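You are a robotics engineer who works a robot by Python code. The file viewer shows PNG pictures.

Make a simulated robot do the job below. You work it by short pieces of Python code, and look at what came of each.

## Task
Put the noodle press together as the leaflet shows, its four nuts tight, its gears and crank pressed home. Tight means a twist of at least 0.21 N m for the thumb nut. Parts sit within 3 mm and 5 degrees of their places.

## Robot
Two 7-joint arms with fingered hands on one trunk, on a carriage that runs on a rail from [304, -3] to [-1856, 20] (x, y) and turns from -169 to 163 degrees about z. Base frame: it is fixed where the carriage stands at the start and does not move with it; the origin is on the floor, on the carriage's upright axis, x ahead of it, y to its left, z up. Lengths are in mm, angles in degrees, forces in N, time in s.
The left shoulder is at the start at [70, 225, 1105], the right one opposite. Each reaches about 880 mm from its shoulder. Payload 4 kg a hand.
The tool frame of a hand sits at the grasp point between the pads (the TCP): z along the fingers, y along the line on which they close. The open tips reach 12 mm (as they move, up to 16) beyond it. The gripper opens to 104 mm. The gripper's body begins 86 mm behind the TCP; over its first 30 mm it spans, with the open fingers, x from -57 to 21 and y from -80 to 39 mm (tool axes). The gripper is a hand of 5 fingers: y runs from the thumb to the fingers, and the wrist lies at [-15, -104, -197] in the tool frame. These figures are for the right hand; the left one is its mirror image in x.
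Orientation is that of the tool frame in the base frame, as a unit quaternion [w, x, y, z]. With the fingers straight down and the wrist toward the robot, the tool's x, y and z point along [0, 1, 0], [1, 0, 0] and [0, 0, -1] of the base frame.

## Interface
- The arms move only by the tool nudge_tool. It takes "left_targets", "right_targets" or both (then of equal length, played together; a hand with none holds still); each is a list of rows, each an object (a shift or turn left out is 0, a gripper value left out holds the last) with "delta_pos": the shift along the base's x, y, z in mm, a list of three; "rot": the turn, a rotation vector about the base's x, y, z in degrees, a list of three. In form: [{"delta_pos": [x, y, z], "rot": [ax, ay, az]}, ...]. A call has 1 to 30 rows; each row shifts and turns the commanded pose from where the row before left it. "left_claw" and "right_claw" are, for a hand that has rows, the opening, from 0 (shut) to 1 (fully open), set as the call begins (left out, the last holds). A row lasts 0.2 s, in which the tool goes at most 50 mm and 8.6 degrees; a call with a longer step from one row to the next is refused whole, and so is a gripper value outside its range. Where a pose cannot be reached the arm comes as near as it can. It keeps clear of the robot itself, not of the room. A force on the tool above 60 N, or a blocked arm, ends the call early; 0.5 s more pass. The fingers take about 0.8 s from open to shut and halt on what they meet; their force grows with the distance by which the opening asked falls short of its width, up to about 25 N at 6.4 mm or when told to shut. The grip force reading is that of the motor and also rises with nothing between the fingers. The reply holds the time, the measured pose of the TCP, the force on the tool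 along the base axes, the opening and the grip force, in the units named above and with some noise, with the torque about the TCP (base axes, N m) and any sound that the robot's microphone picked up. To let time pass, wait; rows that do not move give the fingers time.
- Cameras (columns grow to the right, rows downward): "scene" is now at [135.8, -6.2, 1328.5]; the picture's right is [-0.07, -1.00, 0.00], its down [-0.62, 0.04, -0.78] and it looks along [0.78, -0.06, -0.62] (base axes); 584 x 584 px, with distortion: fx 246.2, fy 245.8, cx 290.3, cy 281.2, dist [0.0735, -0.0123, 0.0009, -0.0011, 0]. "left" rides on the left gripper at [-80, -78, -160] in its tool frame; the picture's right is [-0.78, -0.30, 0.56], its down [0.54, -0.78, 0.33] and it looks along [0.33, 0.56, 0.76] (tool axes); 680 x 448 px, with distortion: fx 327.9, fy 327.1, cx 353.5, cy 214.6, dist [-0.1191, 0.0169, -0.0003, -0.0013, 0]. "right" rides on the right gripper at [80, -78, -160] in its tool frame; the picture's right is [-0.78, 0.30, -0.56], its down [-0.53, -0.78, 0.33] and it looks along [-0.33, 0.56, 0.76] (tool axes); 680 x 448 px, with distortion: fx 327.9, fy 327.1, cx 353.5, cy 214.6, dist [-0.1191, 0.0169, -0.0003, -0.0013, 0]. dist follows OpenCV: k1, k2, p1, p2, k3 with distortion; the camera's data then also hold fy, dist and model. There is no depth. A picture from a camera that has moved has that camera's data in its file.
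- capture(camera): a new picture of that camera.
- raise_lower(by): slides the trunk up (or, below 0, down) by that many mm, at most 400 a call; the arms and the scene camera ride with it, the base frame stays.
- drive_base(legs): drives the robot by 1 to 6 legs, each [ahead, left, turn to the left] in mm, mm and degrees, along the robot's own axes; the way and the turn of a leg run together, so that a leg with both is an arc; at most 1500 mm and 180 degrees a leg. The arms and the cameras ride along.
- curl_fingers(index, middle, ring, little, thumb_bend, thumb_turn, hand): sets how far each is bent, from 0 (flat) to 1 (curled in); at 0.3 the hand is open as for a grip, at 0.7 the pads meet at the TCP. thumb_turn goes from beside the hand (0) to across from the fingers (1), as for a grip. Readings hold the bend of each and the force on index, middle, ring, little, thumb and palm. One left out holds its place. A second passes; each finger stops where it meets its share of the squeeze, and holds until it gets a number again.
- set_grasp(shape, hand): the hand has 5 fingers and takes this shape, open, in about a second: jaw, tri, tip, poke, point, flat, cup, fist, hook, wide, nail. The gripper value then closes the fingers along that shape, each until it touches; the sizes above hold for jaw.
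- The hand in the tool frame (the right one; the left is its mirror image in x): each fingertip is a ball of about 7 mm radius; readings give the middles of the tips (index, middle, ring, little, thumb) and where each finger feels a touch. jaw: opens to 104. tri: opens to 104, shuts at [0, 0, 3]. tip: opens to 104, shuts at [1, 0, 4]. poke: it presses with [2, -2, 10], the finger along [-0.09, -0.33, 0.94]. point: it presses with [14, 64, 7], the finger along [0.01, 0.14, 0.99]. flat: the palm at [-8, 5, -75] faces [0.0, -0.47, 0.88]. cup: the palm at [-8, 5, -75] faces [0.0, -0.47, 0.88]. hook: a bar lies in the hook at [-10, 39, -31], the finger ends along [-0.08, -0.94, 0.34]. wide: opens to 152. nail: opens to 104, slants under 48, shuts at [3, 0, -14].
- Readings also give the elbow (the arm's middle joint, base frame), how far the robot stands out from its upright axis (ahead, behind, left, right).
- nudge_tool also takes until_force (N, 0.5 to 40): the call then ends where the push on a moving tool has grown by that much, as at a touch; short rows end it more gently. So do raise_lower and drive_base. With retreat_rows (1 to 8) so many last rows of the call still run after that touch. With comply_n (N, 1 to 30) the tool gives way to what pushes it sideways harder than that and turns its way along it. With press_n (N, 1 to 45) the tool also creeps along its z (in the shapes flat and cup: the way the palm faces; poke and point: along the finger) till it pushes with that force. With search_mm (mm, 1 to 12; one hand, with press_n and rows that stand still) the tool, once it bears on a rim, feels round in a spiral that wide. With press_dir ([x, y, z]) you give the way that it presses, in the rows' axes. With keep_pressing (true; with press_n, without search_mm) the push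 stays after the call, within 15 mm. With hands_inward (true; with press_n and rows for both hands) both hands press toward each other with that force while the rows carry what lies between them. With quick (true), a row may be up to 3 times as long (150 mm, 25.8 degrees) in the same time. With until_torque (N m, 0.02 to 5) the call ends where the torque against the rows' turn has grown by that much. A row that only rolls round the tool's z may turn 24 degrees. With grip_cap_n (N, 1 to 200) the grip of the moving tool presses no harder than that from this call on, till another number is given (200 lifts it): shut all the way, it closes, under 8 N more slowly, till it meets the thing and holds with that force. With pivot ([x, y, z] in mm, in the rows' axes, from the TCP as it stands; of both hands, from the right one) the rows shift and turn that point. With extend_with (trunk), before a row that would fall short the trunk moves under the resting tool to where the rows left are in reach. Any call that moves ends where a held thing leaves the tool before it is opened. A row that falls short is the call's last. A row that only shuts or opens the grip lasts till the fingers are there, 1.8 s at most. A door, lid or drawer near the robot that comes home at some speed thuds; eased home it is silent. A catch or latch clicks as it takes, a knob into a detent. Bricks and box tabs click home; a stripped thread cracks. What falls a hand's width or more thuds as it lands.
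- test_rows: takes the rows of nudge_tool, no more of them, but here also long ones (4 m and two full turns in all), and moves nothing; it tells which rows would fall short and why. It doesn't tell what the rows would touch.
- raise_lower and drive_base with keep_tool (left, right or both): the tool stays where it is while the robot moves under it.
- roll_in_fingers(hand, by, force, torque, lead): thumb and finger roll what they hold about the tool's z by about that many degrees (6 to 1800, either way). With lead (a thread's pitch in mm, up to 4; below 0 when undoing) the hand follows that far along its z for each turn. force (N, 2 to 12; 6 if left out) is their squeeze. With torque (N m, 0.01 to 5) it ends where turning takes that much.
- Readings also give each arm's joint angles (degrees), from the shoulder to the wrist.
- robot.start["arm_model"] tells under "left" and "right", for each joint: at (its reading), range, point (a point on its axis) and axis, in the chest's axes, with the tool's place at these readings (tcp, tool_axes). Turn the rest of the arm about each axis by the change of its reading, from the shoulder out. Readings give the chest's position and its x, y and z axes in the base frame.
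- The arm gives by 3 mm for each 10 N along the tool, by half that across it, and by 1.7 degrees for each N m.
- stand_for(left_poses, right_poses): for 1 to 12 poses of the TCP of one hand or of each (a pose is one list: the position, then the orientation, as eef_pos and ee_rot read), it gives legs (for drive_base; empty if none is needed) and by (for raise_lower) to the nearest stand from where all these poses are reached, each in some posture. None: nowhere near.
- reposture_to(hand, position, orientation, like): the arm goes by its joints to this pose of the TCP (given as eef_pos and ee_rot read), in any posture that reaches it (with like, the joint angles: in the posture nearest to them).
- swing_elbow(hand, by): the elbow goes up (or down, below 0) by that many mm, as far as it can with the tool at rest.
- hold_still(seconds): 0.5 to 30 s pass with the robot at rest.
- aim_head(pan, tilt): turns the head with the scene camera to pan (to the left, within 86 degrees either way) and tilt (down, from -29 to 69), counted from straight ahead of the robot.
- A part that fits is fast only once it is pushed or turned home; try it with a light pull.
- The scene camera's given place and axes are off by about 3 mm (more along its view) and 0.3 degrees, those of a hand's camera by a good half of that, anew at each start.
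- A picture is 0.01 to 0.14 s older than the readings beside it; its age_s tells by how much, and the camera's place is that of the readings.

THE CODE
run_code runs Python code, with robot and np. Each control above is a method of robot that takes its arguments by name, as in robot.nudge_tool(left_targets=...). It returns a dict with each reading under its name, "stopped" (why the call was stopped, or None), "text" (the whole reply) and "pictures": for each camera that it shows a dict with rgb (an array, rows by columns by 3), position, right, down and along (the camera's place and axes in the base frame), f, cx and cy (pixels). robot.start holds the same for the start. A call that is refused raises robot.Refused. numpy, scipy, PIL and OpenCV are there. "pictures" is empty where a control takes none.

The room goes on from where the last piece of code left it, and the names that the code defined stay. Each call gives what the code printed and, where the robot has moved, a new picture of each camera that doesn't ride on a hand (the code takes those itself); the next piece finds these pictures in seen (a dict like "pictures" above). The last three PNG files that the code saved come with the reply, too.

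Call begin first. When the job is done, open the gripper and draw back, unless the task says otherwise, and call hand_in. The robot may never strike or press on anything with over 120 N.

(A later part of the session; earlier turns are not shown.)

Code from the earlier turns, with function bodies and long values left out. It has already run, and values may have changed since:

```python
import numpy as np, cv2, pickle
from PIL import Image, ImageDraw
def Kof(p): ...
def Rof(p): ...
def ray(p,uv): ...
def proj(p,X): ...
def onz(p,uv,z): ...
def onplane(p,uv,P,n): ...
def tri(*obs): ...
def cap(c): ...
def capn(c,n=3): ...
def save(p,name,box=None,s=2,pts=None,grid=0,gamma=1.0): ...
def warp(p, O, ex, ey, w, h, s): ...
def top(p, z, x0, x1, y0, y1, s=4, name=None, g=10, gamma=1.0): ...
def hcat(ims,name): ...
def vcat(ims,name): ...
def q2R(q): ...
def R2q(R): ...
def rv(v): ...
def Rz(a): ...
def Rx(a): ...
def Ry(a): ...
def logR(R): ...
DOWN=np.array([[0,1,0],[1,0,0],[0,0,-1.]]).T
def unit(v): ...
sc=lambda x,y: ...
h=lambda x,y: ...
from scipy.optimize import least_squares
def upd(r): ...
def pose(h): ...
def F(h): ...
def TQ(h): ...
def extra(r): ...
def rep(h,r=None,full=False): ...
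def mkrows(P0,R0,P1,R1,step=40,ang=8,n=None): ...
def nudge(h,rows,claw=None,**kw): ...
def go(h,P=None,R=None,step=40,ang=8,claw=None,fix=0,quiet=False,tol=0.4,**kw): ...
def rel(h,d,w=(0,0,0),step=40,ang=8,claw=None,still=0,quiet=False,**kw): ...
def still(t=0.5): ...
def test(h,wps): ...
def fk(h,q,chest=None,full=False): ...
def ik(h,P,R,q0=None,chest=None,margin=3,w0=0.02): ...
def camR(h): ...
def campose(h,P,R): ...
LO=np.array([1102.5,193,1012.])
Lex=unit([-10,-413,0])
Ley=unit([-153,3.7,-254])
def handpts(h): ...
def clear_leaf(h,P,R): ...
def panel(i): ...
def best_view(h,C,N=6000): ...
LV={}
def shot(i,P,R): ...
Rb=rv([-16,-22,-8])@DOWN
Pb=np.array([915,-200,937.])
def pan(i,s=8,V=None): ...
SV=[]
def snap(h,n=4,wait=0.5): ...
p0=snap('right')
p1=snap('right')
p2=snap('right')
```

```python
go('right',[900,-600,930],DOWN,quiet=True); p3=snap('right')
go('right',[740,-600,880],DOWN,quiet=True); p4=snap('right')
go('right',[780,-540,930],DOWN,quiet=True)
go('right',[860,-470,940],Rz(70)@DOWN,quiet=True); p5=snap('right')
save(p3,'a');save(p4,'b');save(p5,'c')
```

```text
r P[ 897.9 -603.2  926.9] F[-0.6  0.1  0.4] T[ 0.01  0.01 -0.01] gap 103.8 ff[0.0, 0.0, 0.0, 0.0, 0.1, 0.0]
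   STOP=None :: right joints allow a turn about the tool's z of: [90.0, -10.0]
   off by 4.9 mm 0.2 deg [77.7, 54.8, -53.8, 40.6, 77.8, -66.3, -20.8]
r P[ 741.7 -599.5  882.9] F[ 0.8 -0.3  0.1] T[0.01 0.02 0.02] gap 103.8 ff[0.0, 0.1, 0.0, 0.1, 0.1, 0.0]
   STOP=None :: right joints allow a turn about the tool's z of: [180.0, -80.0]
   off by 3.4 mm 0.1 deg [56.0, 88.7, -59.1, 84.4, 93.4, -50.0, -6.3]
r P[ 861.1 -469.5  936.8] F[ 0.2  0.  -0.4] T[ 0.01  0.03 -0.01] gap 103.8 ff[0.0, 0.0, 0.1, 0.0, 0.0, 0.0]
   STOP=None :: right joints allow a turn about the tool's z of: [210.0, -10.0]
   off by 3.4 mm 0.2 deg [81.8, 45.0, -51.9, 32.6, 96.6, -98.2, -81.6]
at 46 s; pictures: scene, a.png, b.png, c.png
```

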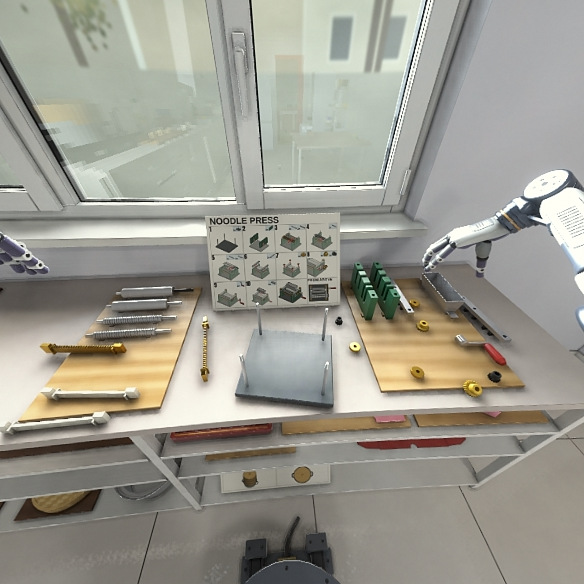

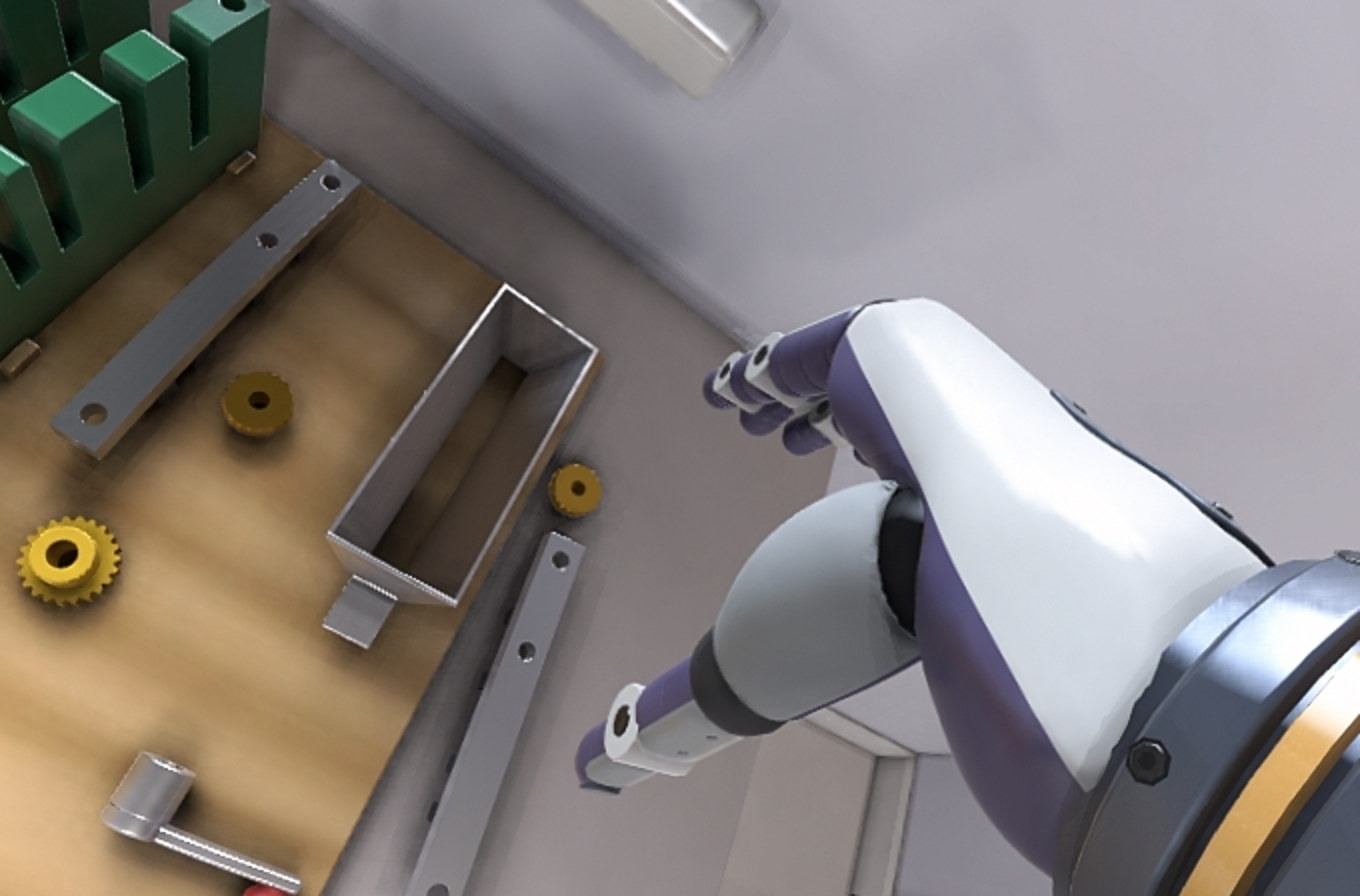

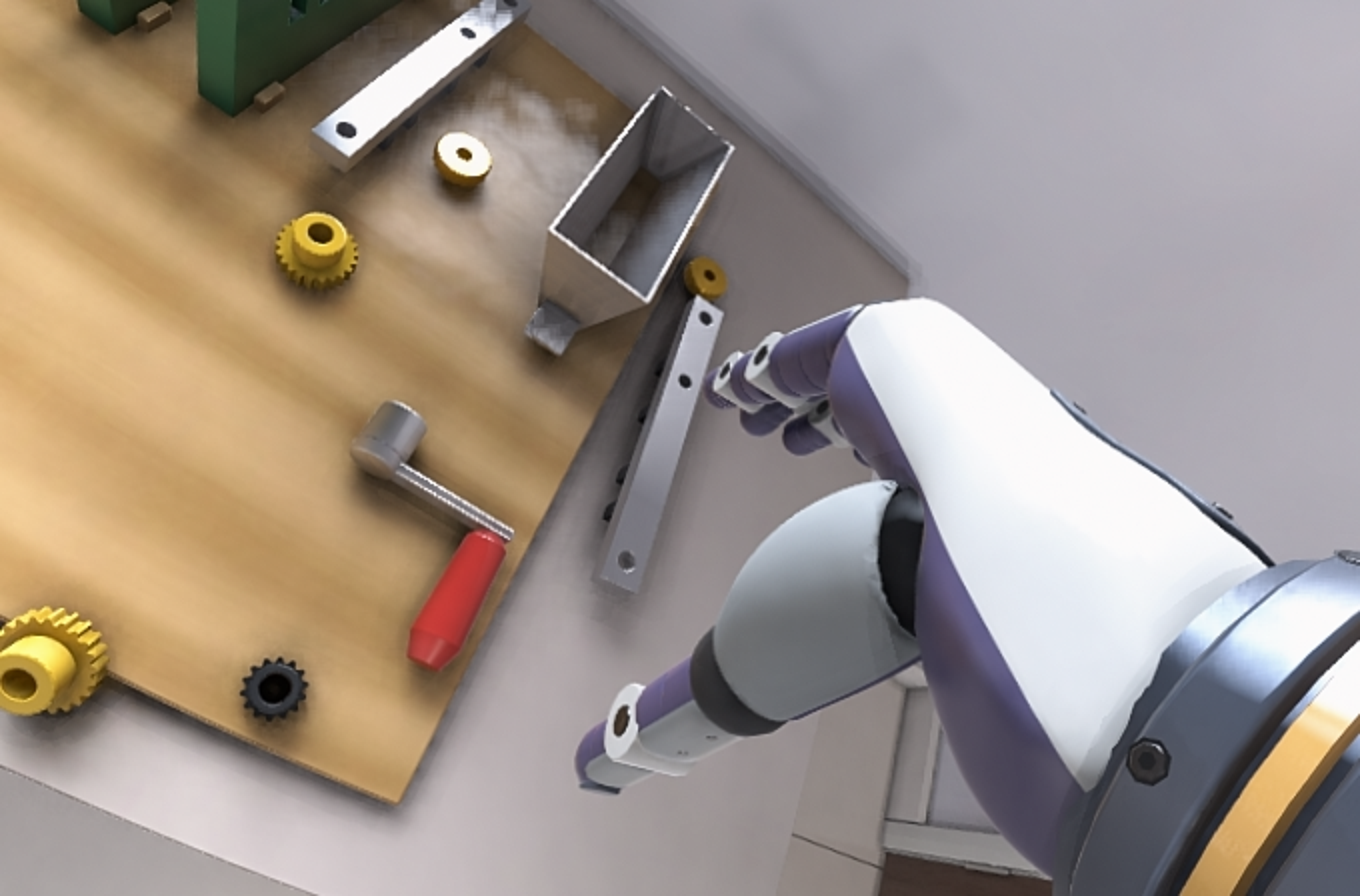

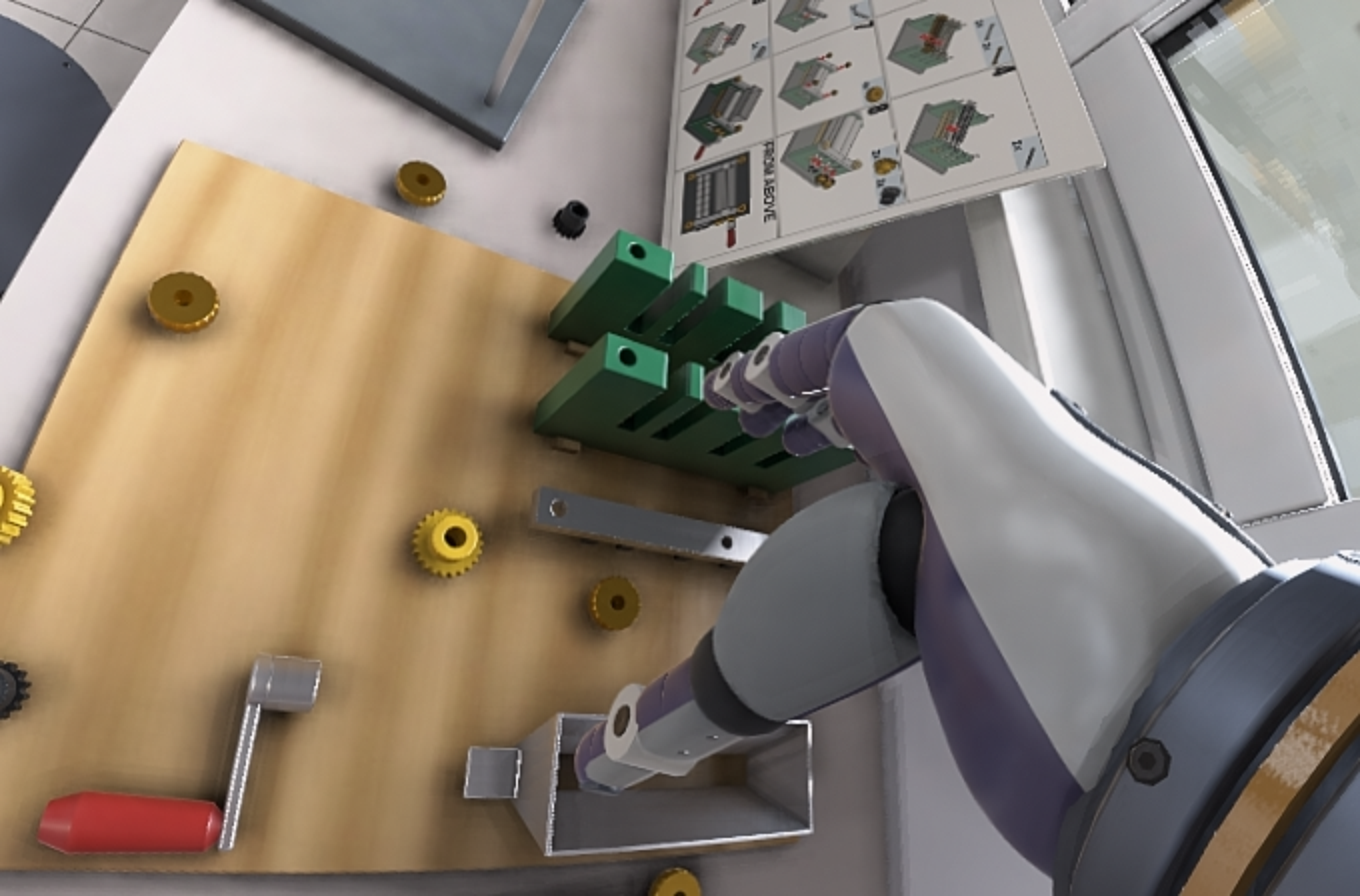

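```python
go('right',[760,-250,970],Rz(70)@DOWN,quiet=True)
go('right',[800,-50,960],Rz(70)@DOWN,quiet=True); p6=snap('right')
go('right',[700,-200,950],Rz(35)@DOWN,quiet=True); p7=snap('right')
go('right',[680,-180,950],Rz(-40)@DOWN,quiet=True); p8=snap('right')
go('right',[720,-330,1000],DOWN,quiet=True)
save(p6,'a');save(p7,'b');save(p8,'c')
```

```text
r P[ 761.9 -249.8  973.7] F[-0.6  0.4  0. ] T[ 0.   -0.01 -0.01] gap 103.9 ff[0.1, 0.1, 0.0, 0.1, 0.0, 0.0]
   STOP=None :: right joints allow a turn about the tool's z of: [210.0, -140.0]
   off by 4.2 mm 0.1 deg [69.8, 56.6, -50.4, 97.4, 101.8, -82.5, -32.4]
r P[794.4 -50.7 958. ] F[-1.1 -0.7 -0.6] T[ 0.01 -0.01 -0.02] gap 103.9 ff[0.0, 0.0, 0.0, 0.1, 0.1, 0.0]
   STOP=None :: right joints allow a turn about the tool's z of: [200.0, -140.0]
   off by 6.0 mm 0.4 deg [74.9, 30.3, -59.4, 92.4, 85.7, -77.1, -13.3]
r P[ 704.4 -200.3  950.7] F[0.  0.4 0.3] T[-0.01  0.04  0.04] gap 103.9 ff[0.0, 0.0, 0.0, 0.0, 0.0, 0.0]
   STOP=None :: right joints allow a turn about the tool's z of: [140.0, -200.0]
   off by 4.5 mm 0.1 deg [66.5, 62.8, -54.1, 125.8, 74.9, -74.0, 23.8]
r P[ 717.8 -326.7  995.5] F[-0.6  0.8  0.5] T[-0.02  0.01  0.01] gap 103.9 ff[0.0, 0.0, 0.1, 0.0, 0.0, 0.0]
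   STOP=None :: right joints allow a turn about the tool's z of: [140.0, -200.0]
   off by 6.0 mm 0.3 deg [96.3, 77.5, -79.9, 123.3, 73.6, -76.8, 46.8]
at 57 s; pictures: scene, a.png, b.png, c.png
```

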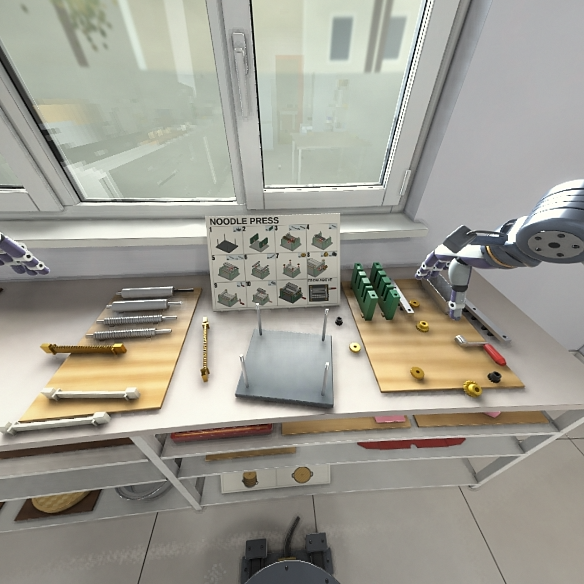

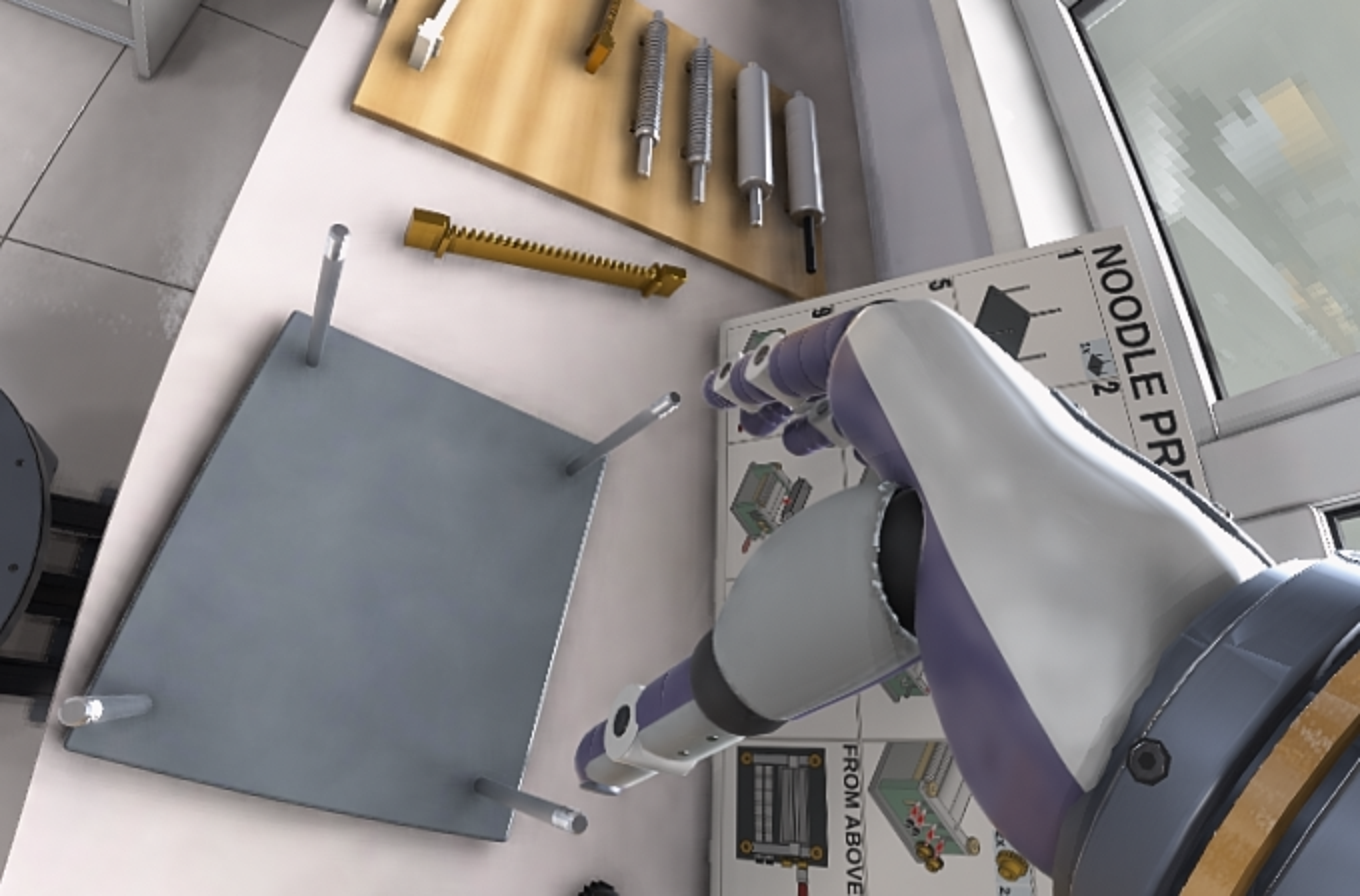

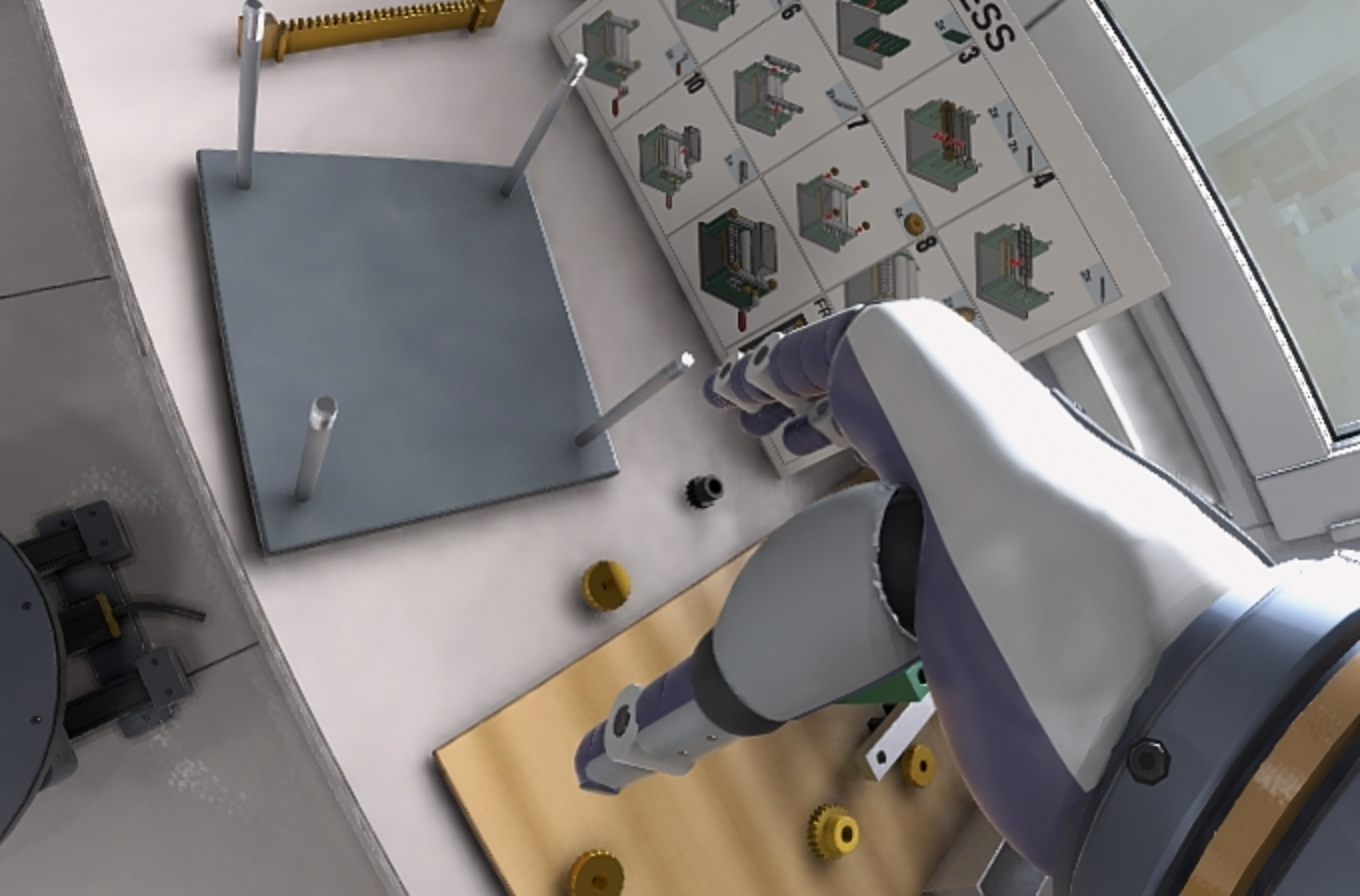

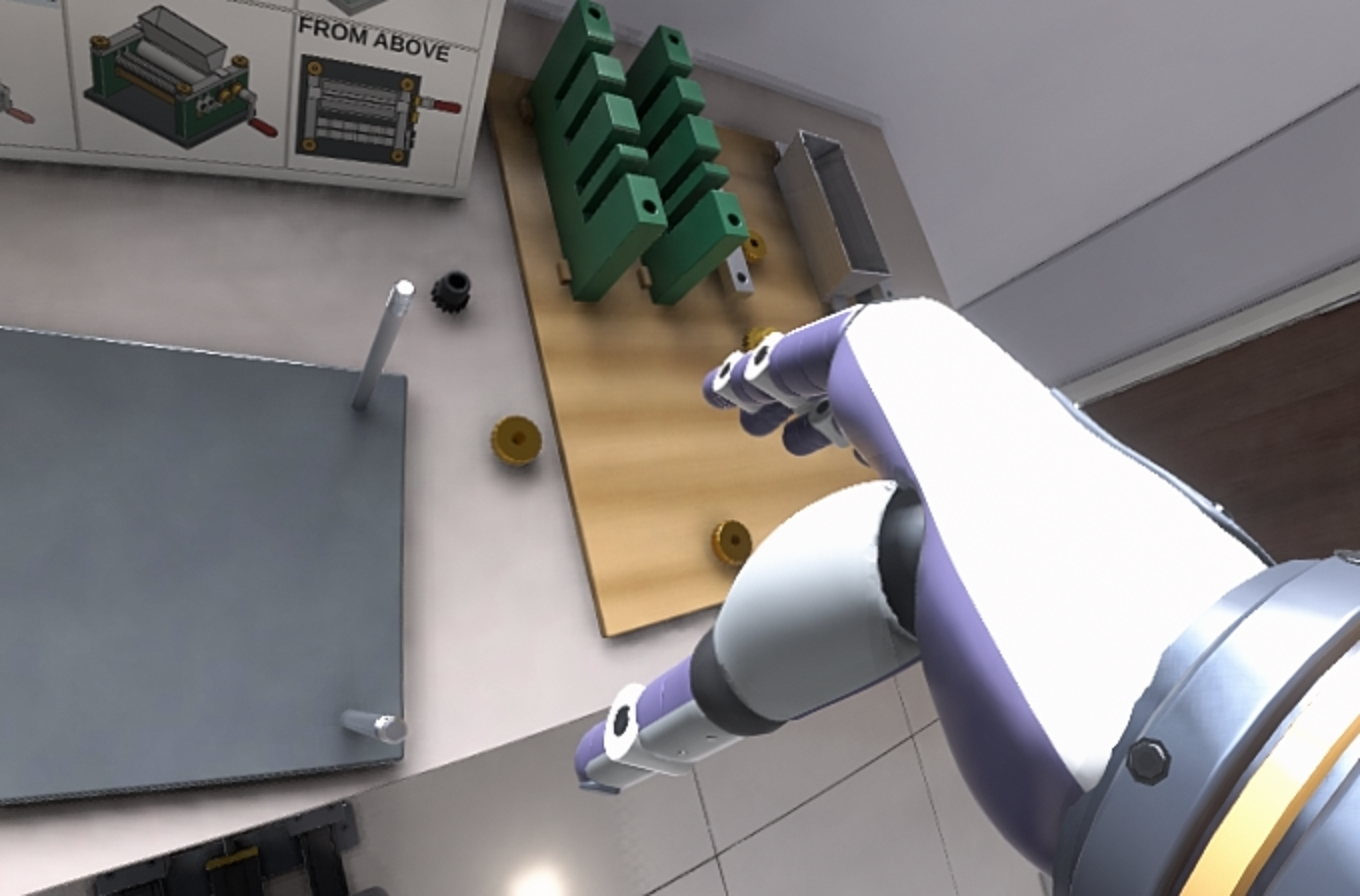

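```python
go('left',[720,520,900],DOWN,quiet=True); p9=snap('left')
go('left',[930,520,900],DOWN,quiet=True); p10=snap('left')
go('left',[830,300,900],DOWN,quiet=True); p11=snap('left')
save(p9,'a');save(p10,'b');save(p11,'c')
```

```text
l P[717.6 525.6 897.6] F[0.6 0.5 0.4] T[0.03 0.01 0.03] gap 103.7 ff[0.0, 0.1, 0.0, 0.1, 0.1, 0.0]
   STOP=None :: left joints allow a turn about the tool's z of: [160.0, -170.0]
   off by 6.5 mm 0.2 deg [55.3, 95.5, -59.9, 101.9, 86.2, -48.5, 10.1]
l P[826.8 302.6 898.3] F[-1.  -0.2  0.4] T[ 0.01 -0.01  0.02] gap 103.7 ff[0.0, 0.1, 0.0, 0.1, 0.0, 0.0]
   STOP=None :: left joints allow a turn about the tool's z of: [180.0, -150.0]
   off by 4.5 mm 0.2 deg [67.8, 61.1, -63.2, 105.2, 56.7, -71.8, 43.4]
at 64 s; pictures: scene, a.png, b.png, c.png
```

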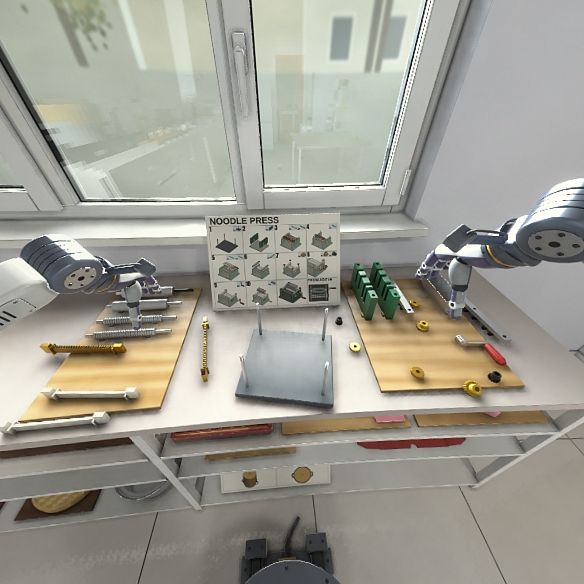

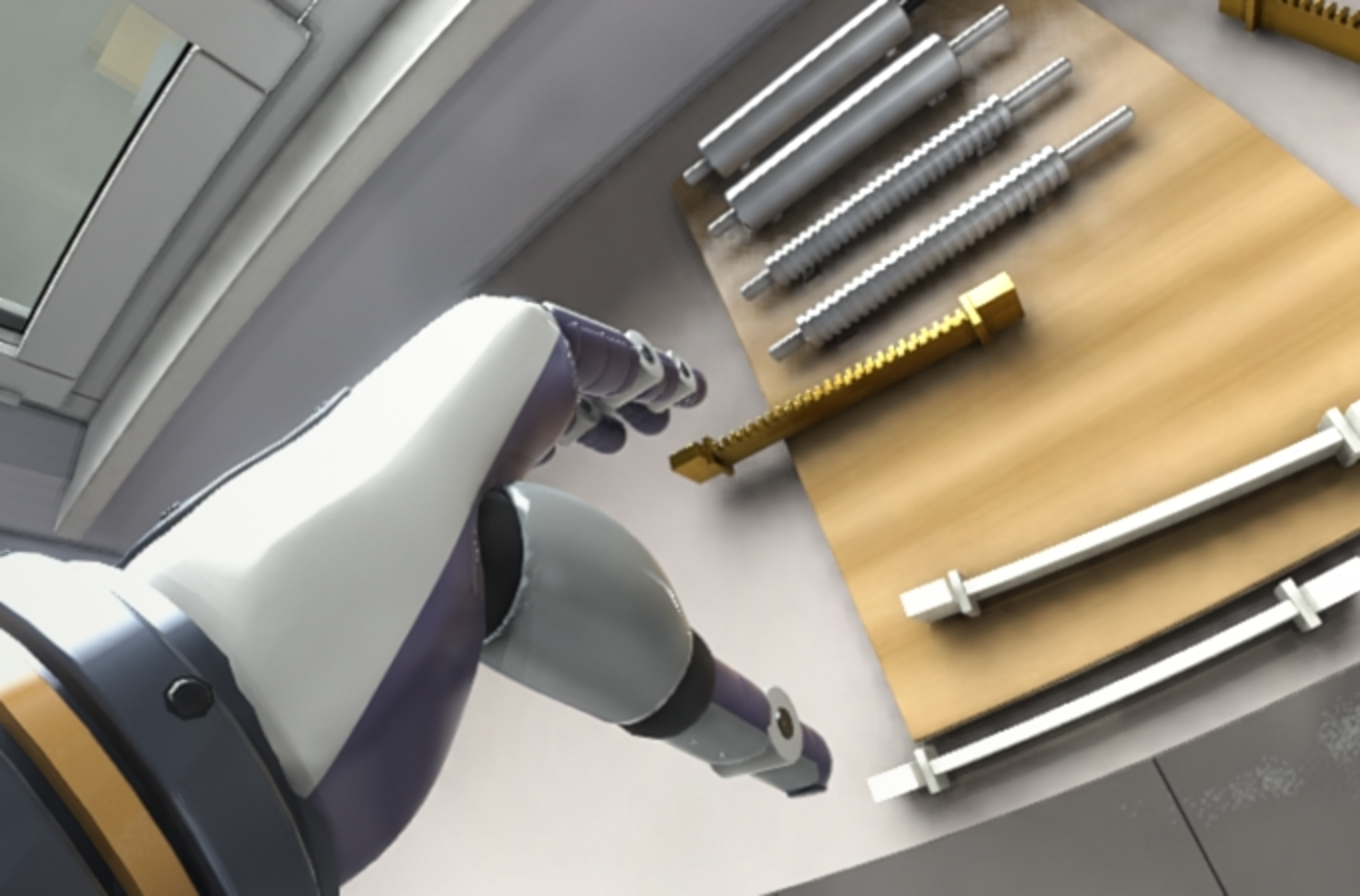

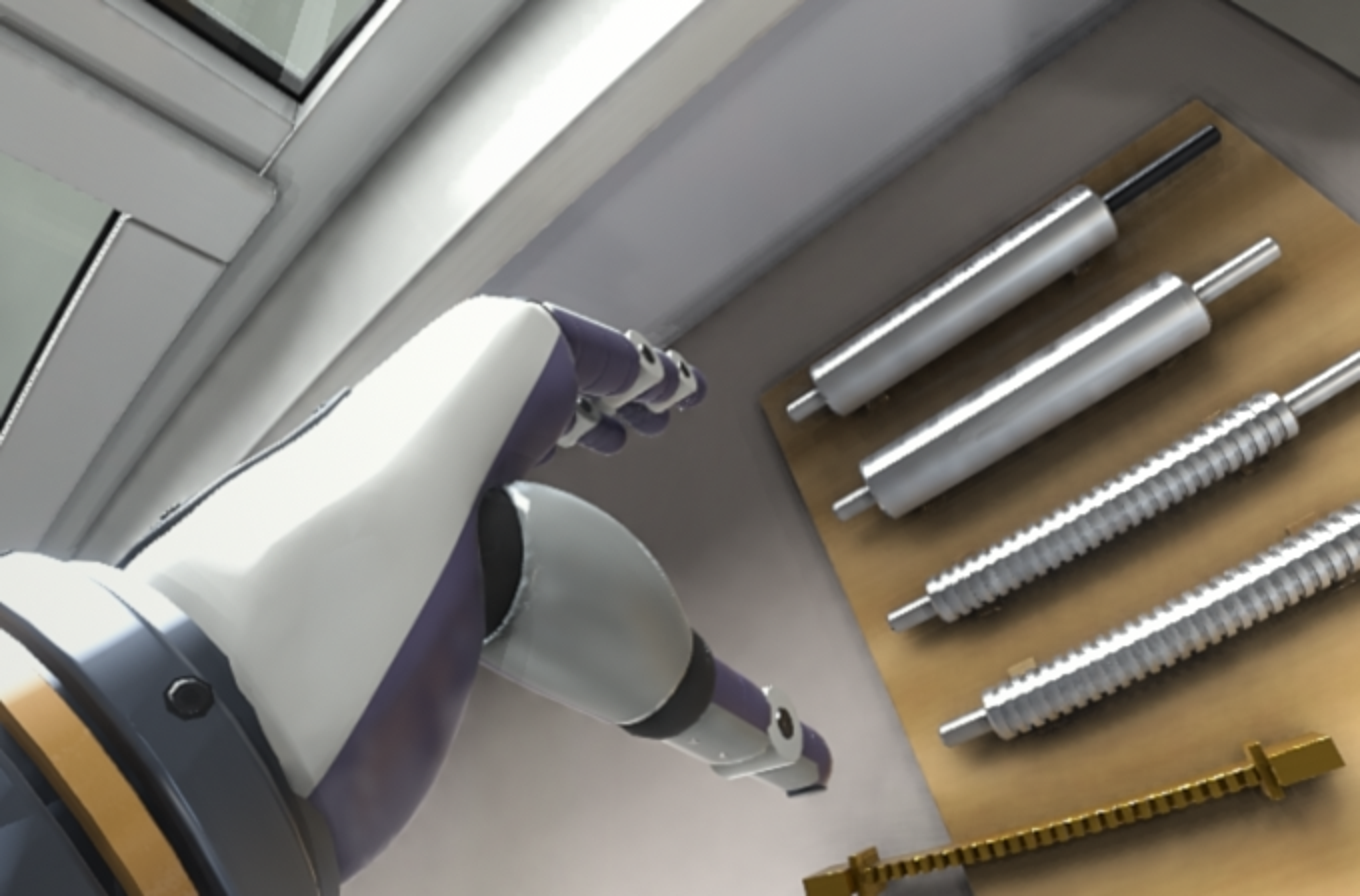

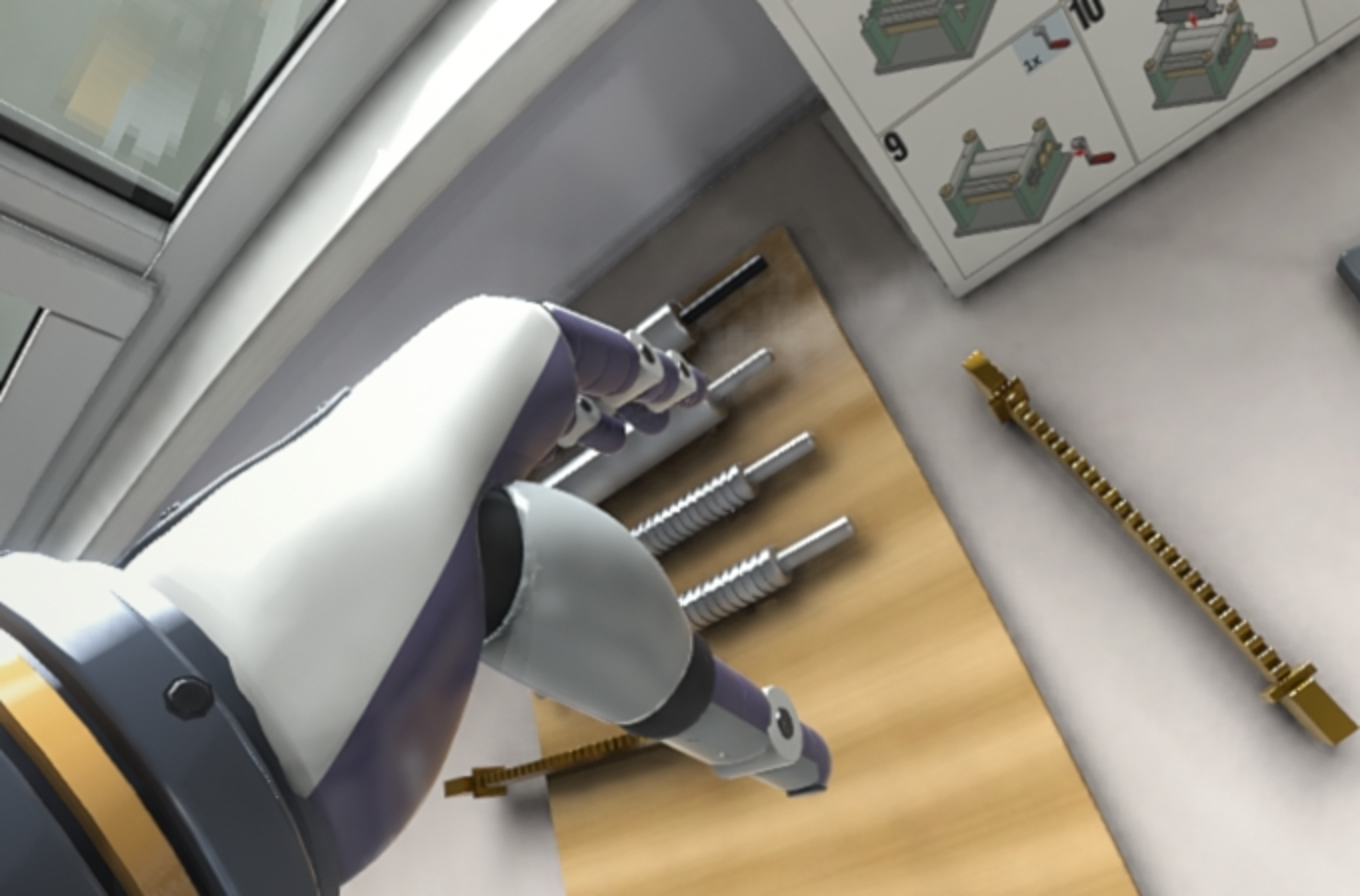

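```python
go('left',[800,280,970],DOWN,quiet=True)
go('left',[740,70,960],DOWN,quiet=True); p12=snap('left')
go('left',[790,0,960],Rz(-60)@DOWN,quiet=True); p13=snap('left')
go('left',[720,160,960],Rz(35)@DOWN,quiet=True); p14=snap('left')
go('left',[880,170,940],rv([16,-22,8])@DOWN,quiet=True); p15=snap('left')
go('left',[860,60,960],Rz(-35)@Ry(-20)@DOWN,quiet=True); p16=snap('left')
go('left',[800,250,990],DOWN,quiet=True)
go('left',[760,420,900],Rz(-60)@DOWN,quiet=True); p17=snap('left')
hcat([save(p12,'a',s=1.3),save(p13,'a',s=1.3)],'a');hcat([save(p14,'b',s=1.3),save(p15,'b',s=1.3)],'b');hcat([save(p16,'c',s=1.3),save(p17,'c',s=1.3)],'c')
```

```text
l P[802.  277.5 968.6] F[ 0.5 -0.1 -0.4] T[0.   0.04 0.02] gap 103.7 ff[0.1, 0.0, 0.1, 0.0, 0.0, 0.1]
   STOP=None :: left joints allow a turn about the tool's z of: [190.0, -150.0]
   off by 3.5 mm 0.2 deg [74.2, 60.0, -59.4, 110.7, 61.2, -82.9, 46.1]
l P[742.1  73.1 958.3] F[ 0.7  0.  -0.4] T[ 0.   -0.02  0.01] gap 103.7 ff[0.0, 0.0, 0.1, 0.0, 0.0, 0.0]
   STOP=None :: left joints allow a turn about the tool's z of: [230.0, -130.0]
   off by 4.1 mm 0.2 deg [78.5, 32.9, -68.3, 119.6, 51.2, -101.6, 75.3]
l P[788.3  -6.9 963.3] F[-0.1 -0.7 -0.2] T[ 0.01 -0.01 -0.01] gap 103.7 ff[0.0, 0.1, 0.0, 0.0, 0.0, 0.0]
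   STOP=None :: left joints allow a turn about the tool's z of: [110.0, -190.0]
   off by 7.8 mm 0.1 deg [77.2, 26.7, -63.8, 95.9, 77.0, -74.2, 4.9]
l P[880.7 173.1 938.6] F[-0.4 -0.3  0.1] T[0.   0.   0.02] gap 103.7 ff[0.0, 0.0, 0.1, 0.0, 0.0, 0.1]
   STOP=None :: left joints allow a turn about the tool's z of: [220.0, -100.0]
   off by 3.5 mm 0.6 deg [94.8, 37.0, -101.3, 106.5, 29.4, -84.4, 80.8]
at 81 s; pictures: scene, a.png, b.png, c.png
```

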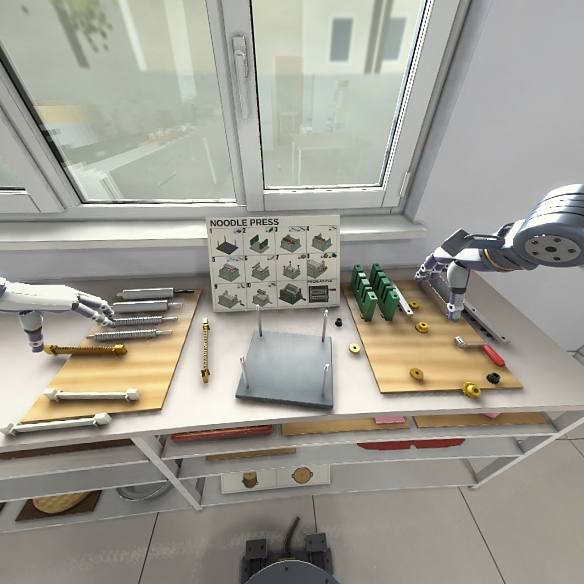

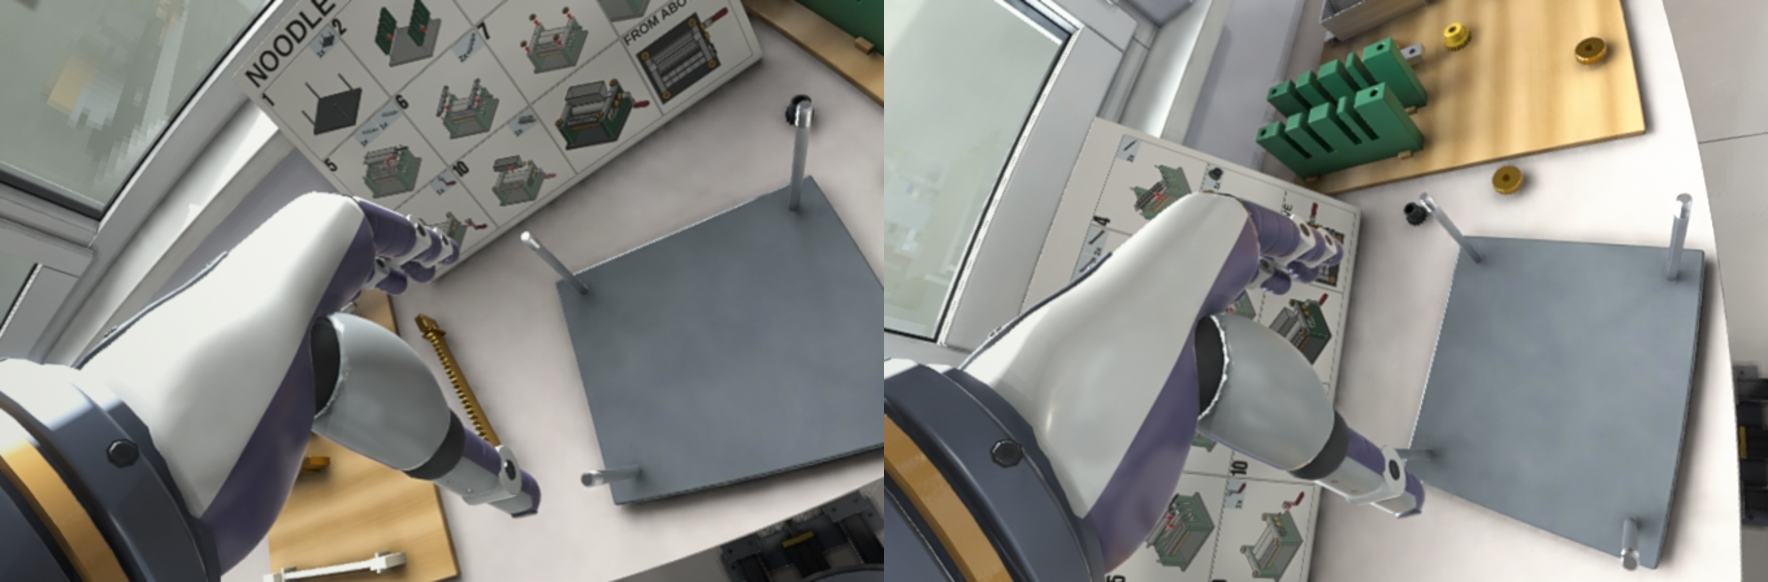

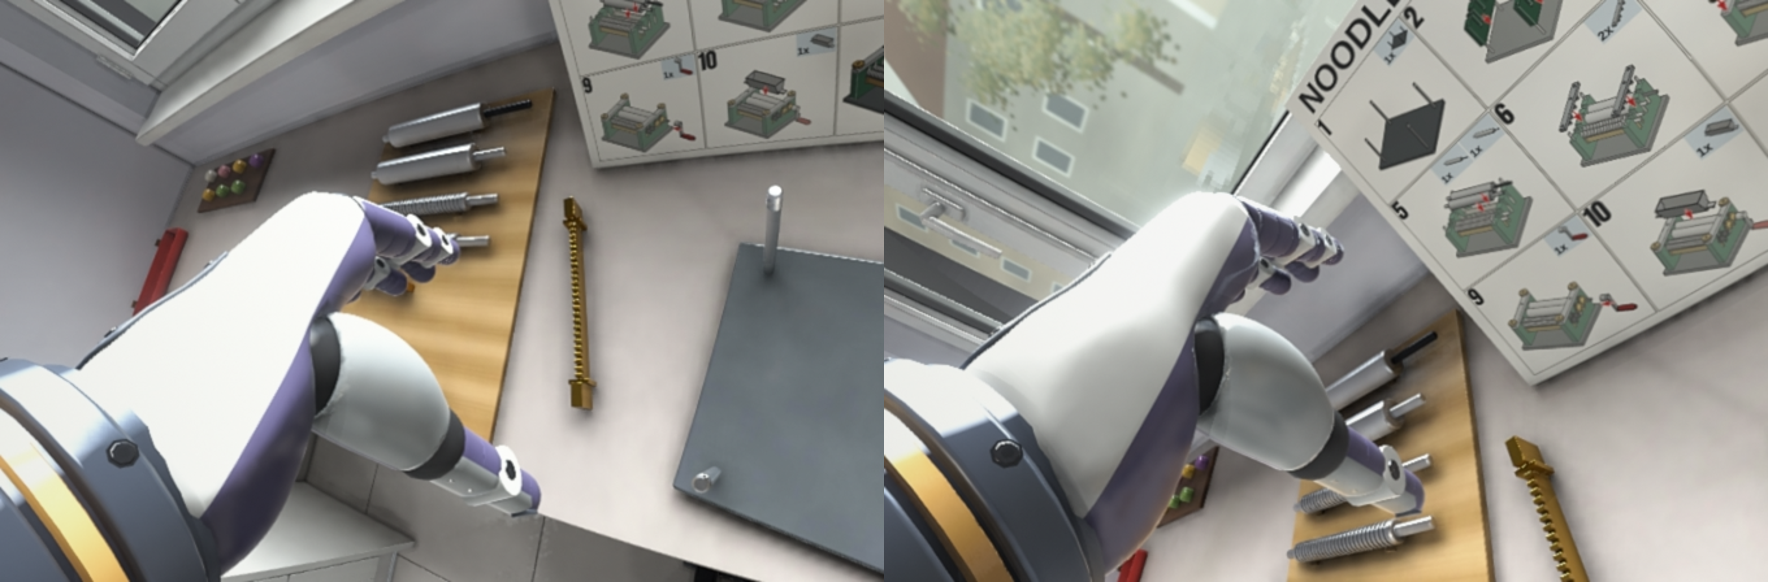

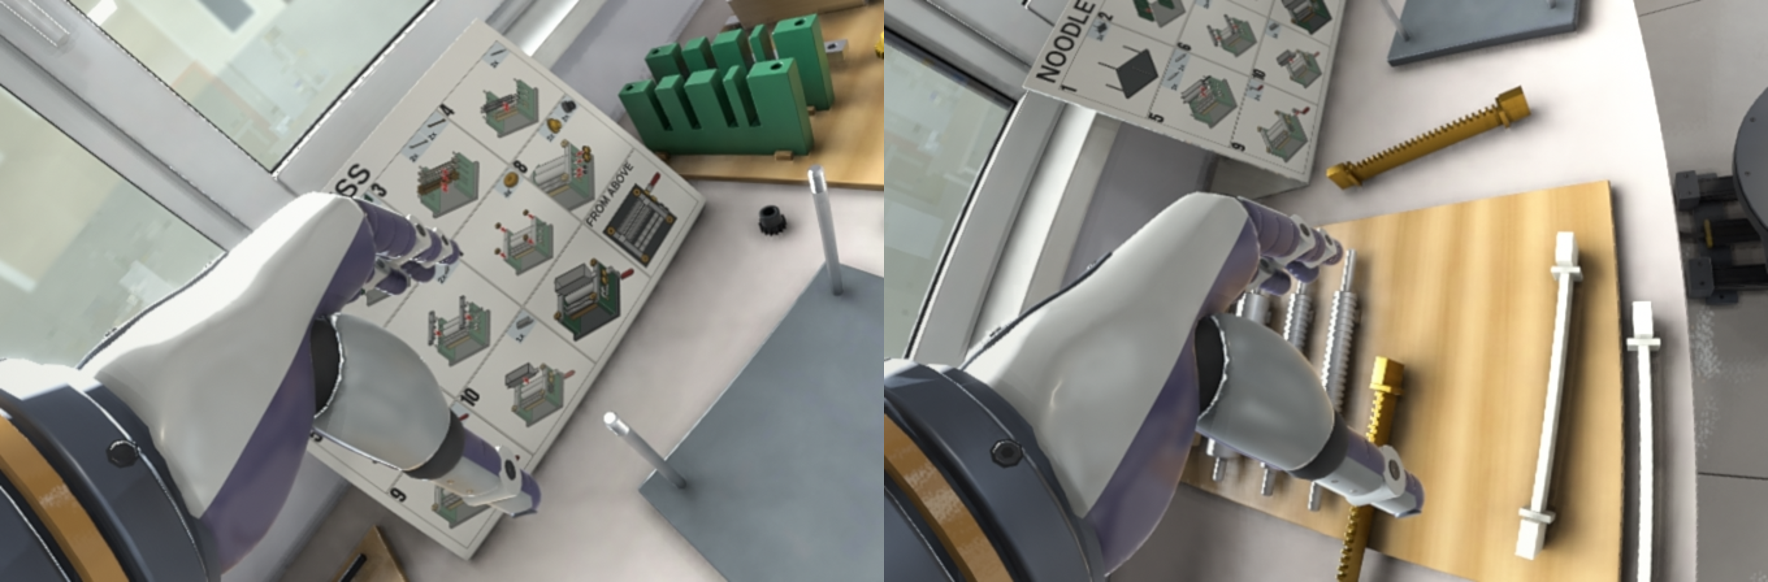

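```python
def handmask(h):
    m=np.zeros((448,680),np.uint8)
    pr=np.array([[345,180],[430,142],[470,142],[680,270],[680,448],[520,448],[470,380],[455,345],[305,405],[280,400],[285,360],[350,305],[365,255],[420,232],[370,225],[345,205]])
    if h=='left': pr=pr.copy(); pr[:,0]=705-pr[:,0]; pr[3:5,0]=0
    cv2.fillPoly(m,[pr.astype(np.int32)],1); return cv2.dilate(m,np.ones((9,9),np.uint8))
HM={h:handmask(h) for h in('left','right')}
allv=[LV[i] for i in sorted(LV)]+SV
s_=3.0
def rect(p):
    u=(np.arange(int(415*s_))+.5)/s_; v=(np.arange(int(297*s_))+.5)/s_
    X=LO+u[None,:,None]*Lex+v[:,None,None]*Ley
    m=proj(p,X).astype(np.float32)
    g=cv2.cvtColor(p['rgb'],cv2.COLOR_RGB2GRAY).astype(np.float32)
    a=cv2.remap(g,m[...,0],m[...,1],cv2.INTER_CUBIC)
    ok=cv2.remap((1-HM[p['h']]).astype(np.uint8),m[...,0],m[...,1],cv2.INTER_NEAREST)
    du=np.gradient(m,axis=1)*s_; dv=np.gradient(m,axis=0)*s_
    res=np.minimum(np.linalg.norm(du,axis=2),np.linalg.norm(dv,axis=2))
    return cv2.GaussianBlur(a,(0,0),2.0),ok,res
RC=[rect(p) for p in allv]
anch=[]
for i in range(12):
    r_,c_=divmod(i,4); o=np.array([5+97.5*c_,36+84*r_])
    anch+= [o+[50,50],o+[8,10],o+[85,10],o+[35,62]]
anch+=[np.array([x,20.]) for x in (30,70,110,150,190)]
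obs=[]; W=int(13*s_); Sx=int(8*s_)
for j,a in enumerate(anch):
    cx,cy=(a*s_).astype(int)
    if cx-W<0 or cy-W<0: continue
    good=[k for k,(g,ok,res) in enumerate(RC) if ok[max(0,cy-W-6):cy+W+6,max(0,cx-W-6):cx+W+6].all() and res[cy,cx]>0.55]
    if len(good)<3: continue
    k0=max(good,key=lambda k:RC[k][2][cy,cx]); T=RC[k0][0][cy-W:cy+W+1,cx-W:cx+W+1]
    for k in good:
        y0=max(0,cy-W-Sx);x0=max(0,cx-W-Sx)
        I=RC[k][0][y0:cy+W+Sx+1,x0:cx+W+Sx+1]
        C=cv2.matchTemplate(I,T,cv2.TM_CCOEFF_NORMED); _,mx,_,(ix,iy)=cv2.minMaxLoc(C)
        if mx<0.9 or ix in(0,C.shape[1]-1) or iy in (0,C.shape[0]-1): continue
        dx=.5*(C[iy,ix-1]-C[iy,ix+1])/(C[iy,ix-1]-2*C[iy,ix]+C[iy,ix+1]); dy=.5*(C[iy-1,ix]-C[iy+1,ix])/(C[iy-1,ix]-2*C[iy,ix]+C[iy+1,ix])
        X=LO+Lex*(x0+ix+dx+W+.5)/s_+Ley*(y0+iy+dy+W+.5)/s_
        obs.append((j,k,proj(allv[k],X)))
print(len(obs),np.bincount([o[1] for o in obs]))
js=sorted(set(o[0] for o in obs)); 
def corr(p,c):
    q=dict(p); R=Rof(p); q['position']=p['position']+R@c[:3]; R2=R@rv(c[3:6]); q['right'],q['down'],q['along']=R2.T; return q
byv={}
for j,k,uv in obs: byv.setdefault(k,[]).append((js.index(j),uv))
X0=np.array([LO+Lex*anch[j][0]+Ley*anch[j][1] for j in js])
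def resid(x,det=False):
    c={'right':x[:6],'left':x[6:12]}; X=x[12:].reshape(-1,3); out=[]
    for k,l in byv.items():
        e=proj(corr(allv[k],c[allv[k]['h']]),X[[a for a,b in l]])-np.array([b for a,b in l])
        if det: print(k,allv[k]['h'],len(l),e.mean(0),e.std(0))
        out.append(e.ravel())
    out.append(np.r_[x[:3]/3,x[3:6]/.3,x[6:9]/3,x[9:12]/.3]*0.4)
    return np.concatenate(out)
x0=np.r_[np.zeros(12),X0.ravel()]
s=least_squares(resid,x0,loss='soft_l1',f_scale=0.5)
print(s.x[:12], np.sqrt(np.mean(s.fun**2))); resid(s.x,True);
print(np.sqrt(np.diag(np.linalg.inv(s.jac.T@s.jac)))[:12]*0.3)
```

```text
322 [14 17 16  8 18 24 23 14 19 26 25 17 24  2  0  0  0  0  4 26  5  0  0  1  4  1  0  0 21 13]
[ 1.61  1.26  3.33 -0.23  0.13 -0.16  3.43  2.21  2.57 -0.04 -0.47 -0.11] 0.8240222405609546
0 right 14 [-2.25 -0.08] [0.51 0.15]
4 right 18 [1.57 0.09] [0.54 0.3 ]
5 right 24 [0.49 0.25] [0.38 0.43]
8 right 19 [-0.22  0.4 ] [0.23 0.43]
29 left 13 [-0.06 -0.15] [0.2  0.28]
18 right 4 [-0.57 -0.19] [0.45 0.27]
1 right 17 [ 0.8  -0.28] [0.48 0.37]
6 right 23 [-0.11  1.26] [0.53 0.53]
9 right 26 [-0.57 -1.47] [0.29 0.52]
2 right 16 [-0.08 -0.86] [0.55 0.46]
19 right 26 [0.06 0.22] [0.16 0.36]
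7 right 14 [-0.29 -0.34] [0.34 0.2 ]
10 right 25 [0.1  0.67] [0.2  0.28]
28 left 21 [0.1  0.08] [0.19 0.17]
3 right 8 [0.14 0.13] [0.1  0.18]
11 right 17 [-0.6  -0.88] [0.31 0.21]
12 right 24 [0.26 0.11] [0.27 0.23]
25 left 1 [ 0.11 -0.48] [0. 0.]
24 left 4 [ 1.54 -0.05] [3.87 0.62]
23 left 1 [-0.5  -0.11] [0. 0.]
20 right 5 [-0.24  0.41] [0.28 0.15]
13 right 2 [ 0.48 -0.15] [0.1  0.04]
code19:59: RuntimeWarning: invalid value encountered in sqrt
  print(np.sqrt(np.diag(np.linalg.inv(s.jac.T@s.jac)))[:12]*0.3)
[0.29 0.31 0.16 0.03 0.03 0.02 0.6  0.78 0.36 0.11 0.07 0.03]
at 81 s; pictures: none, as the robot has not moved
```

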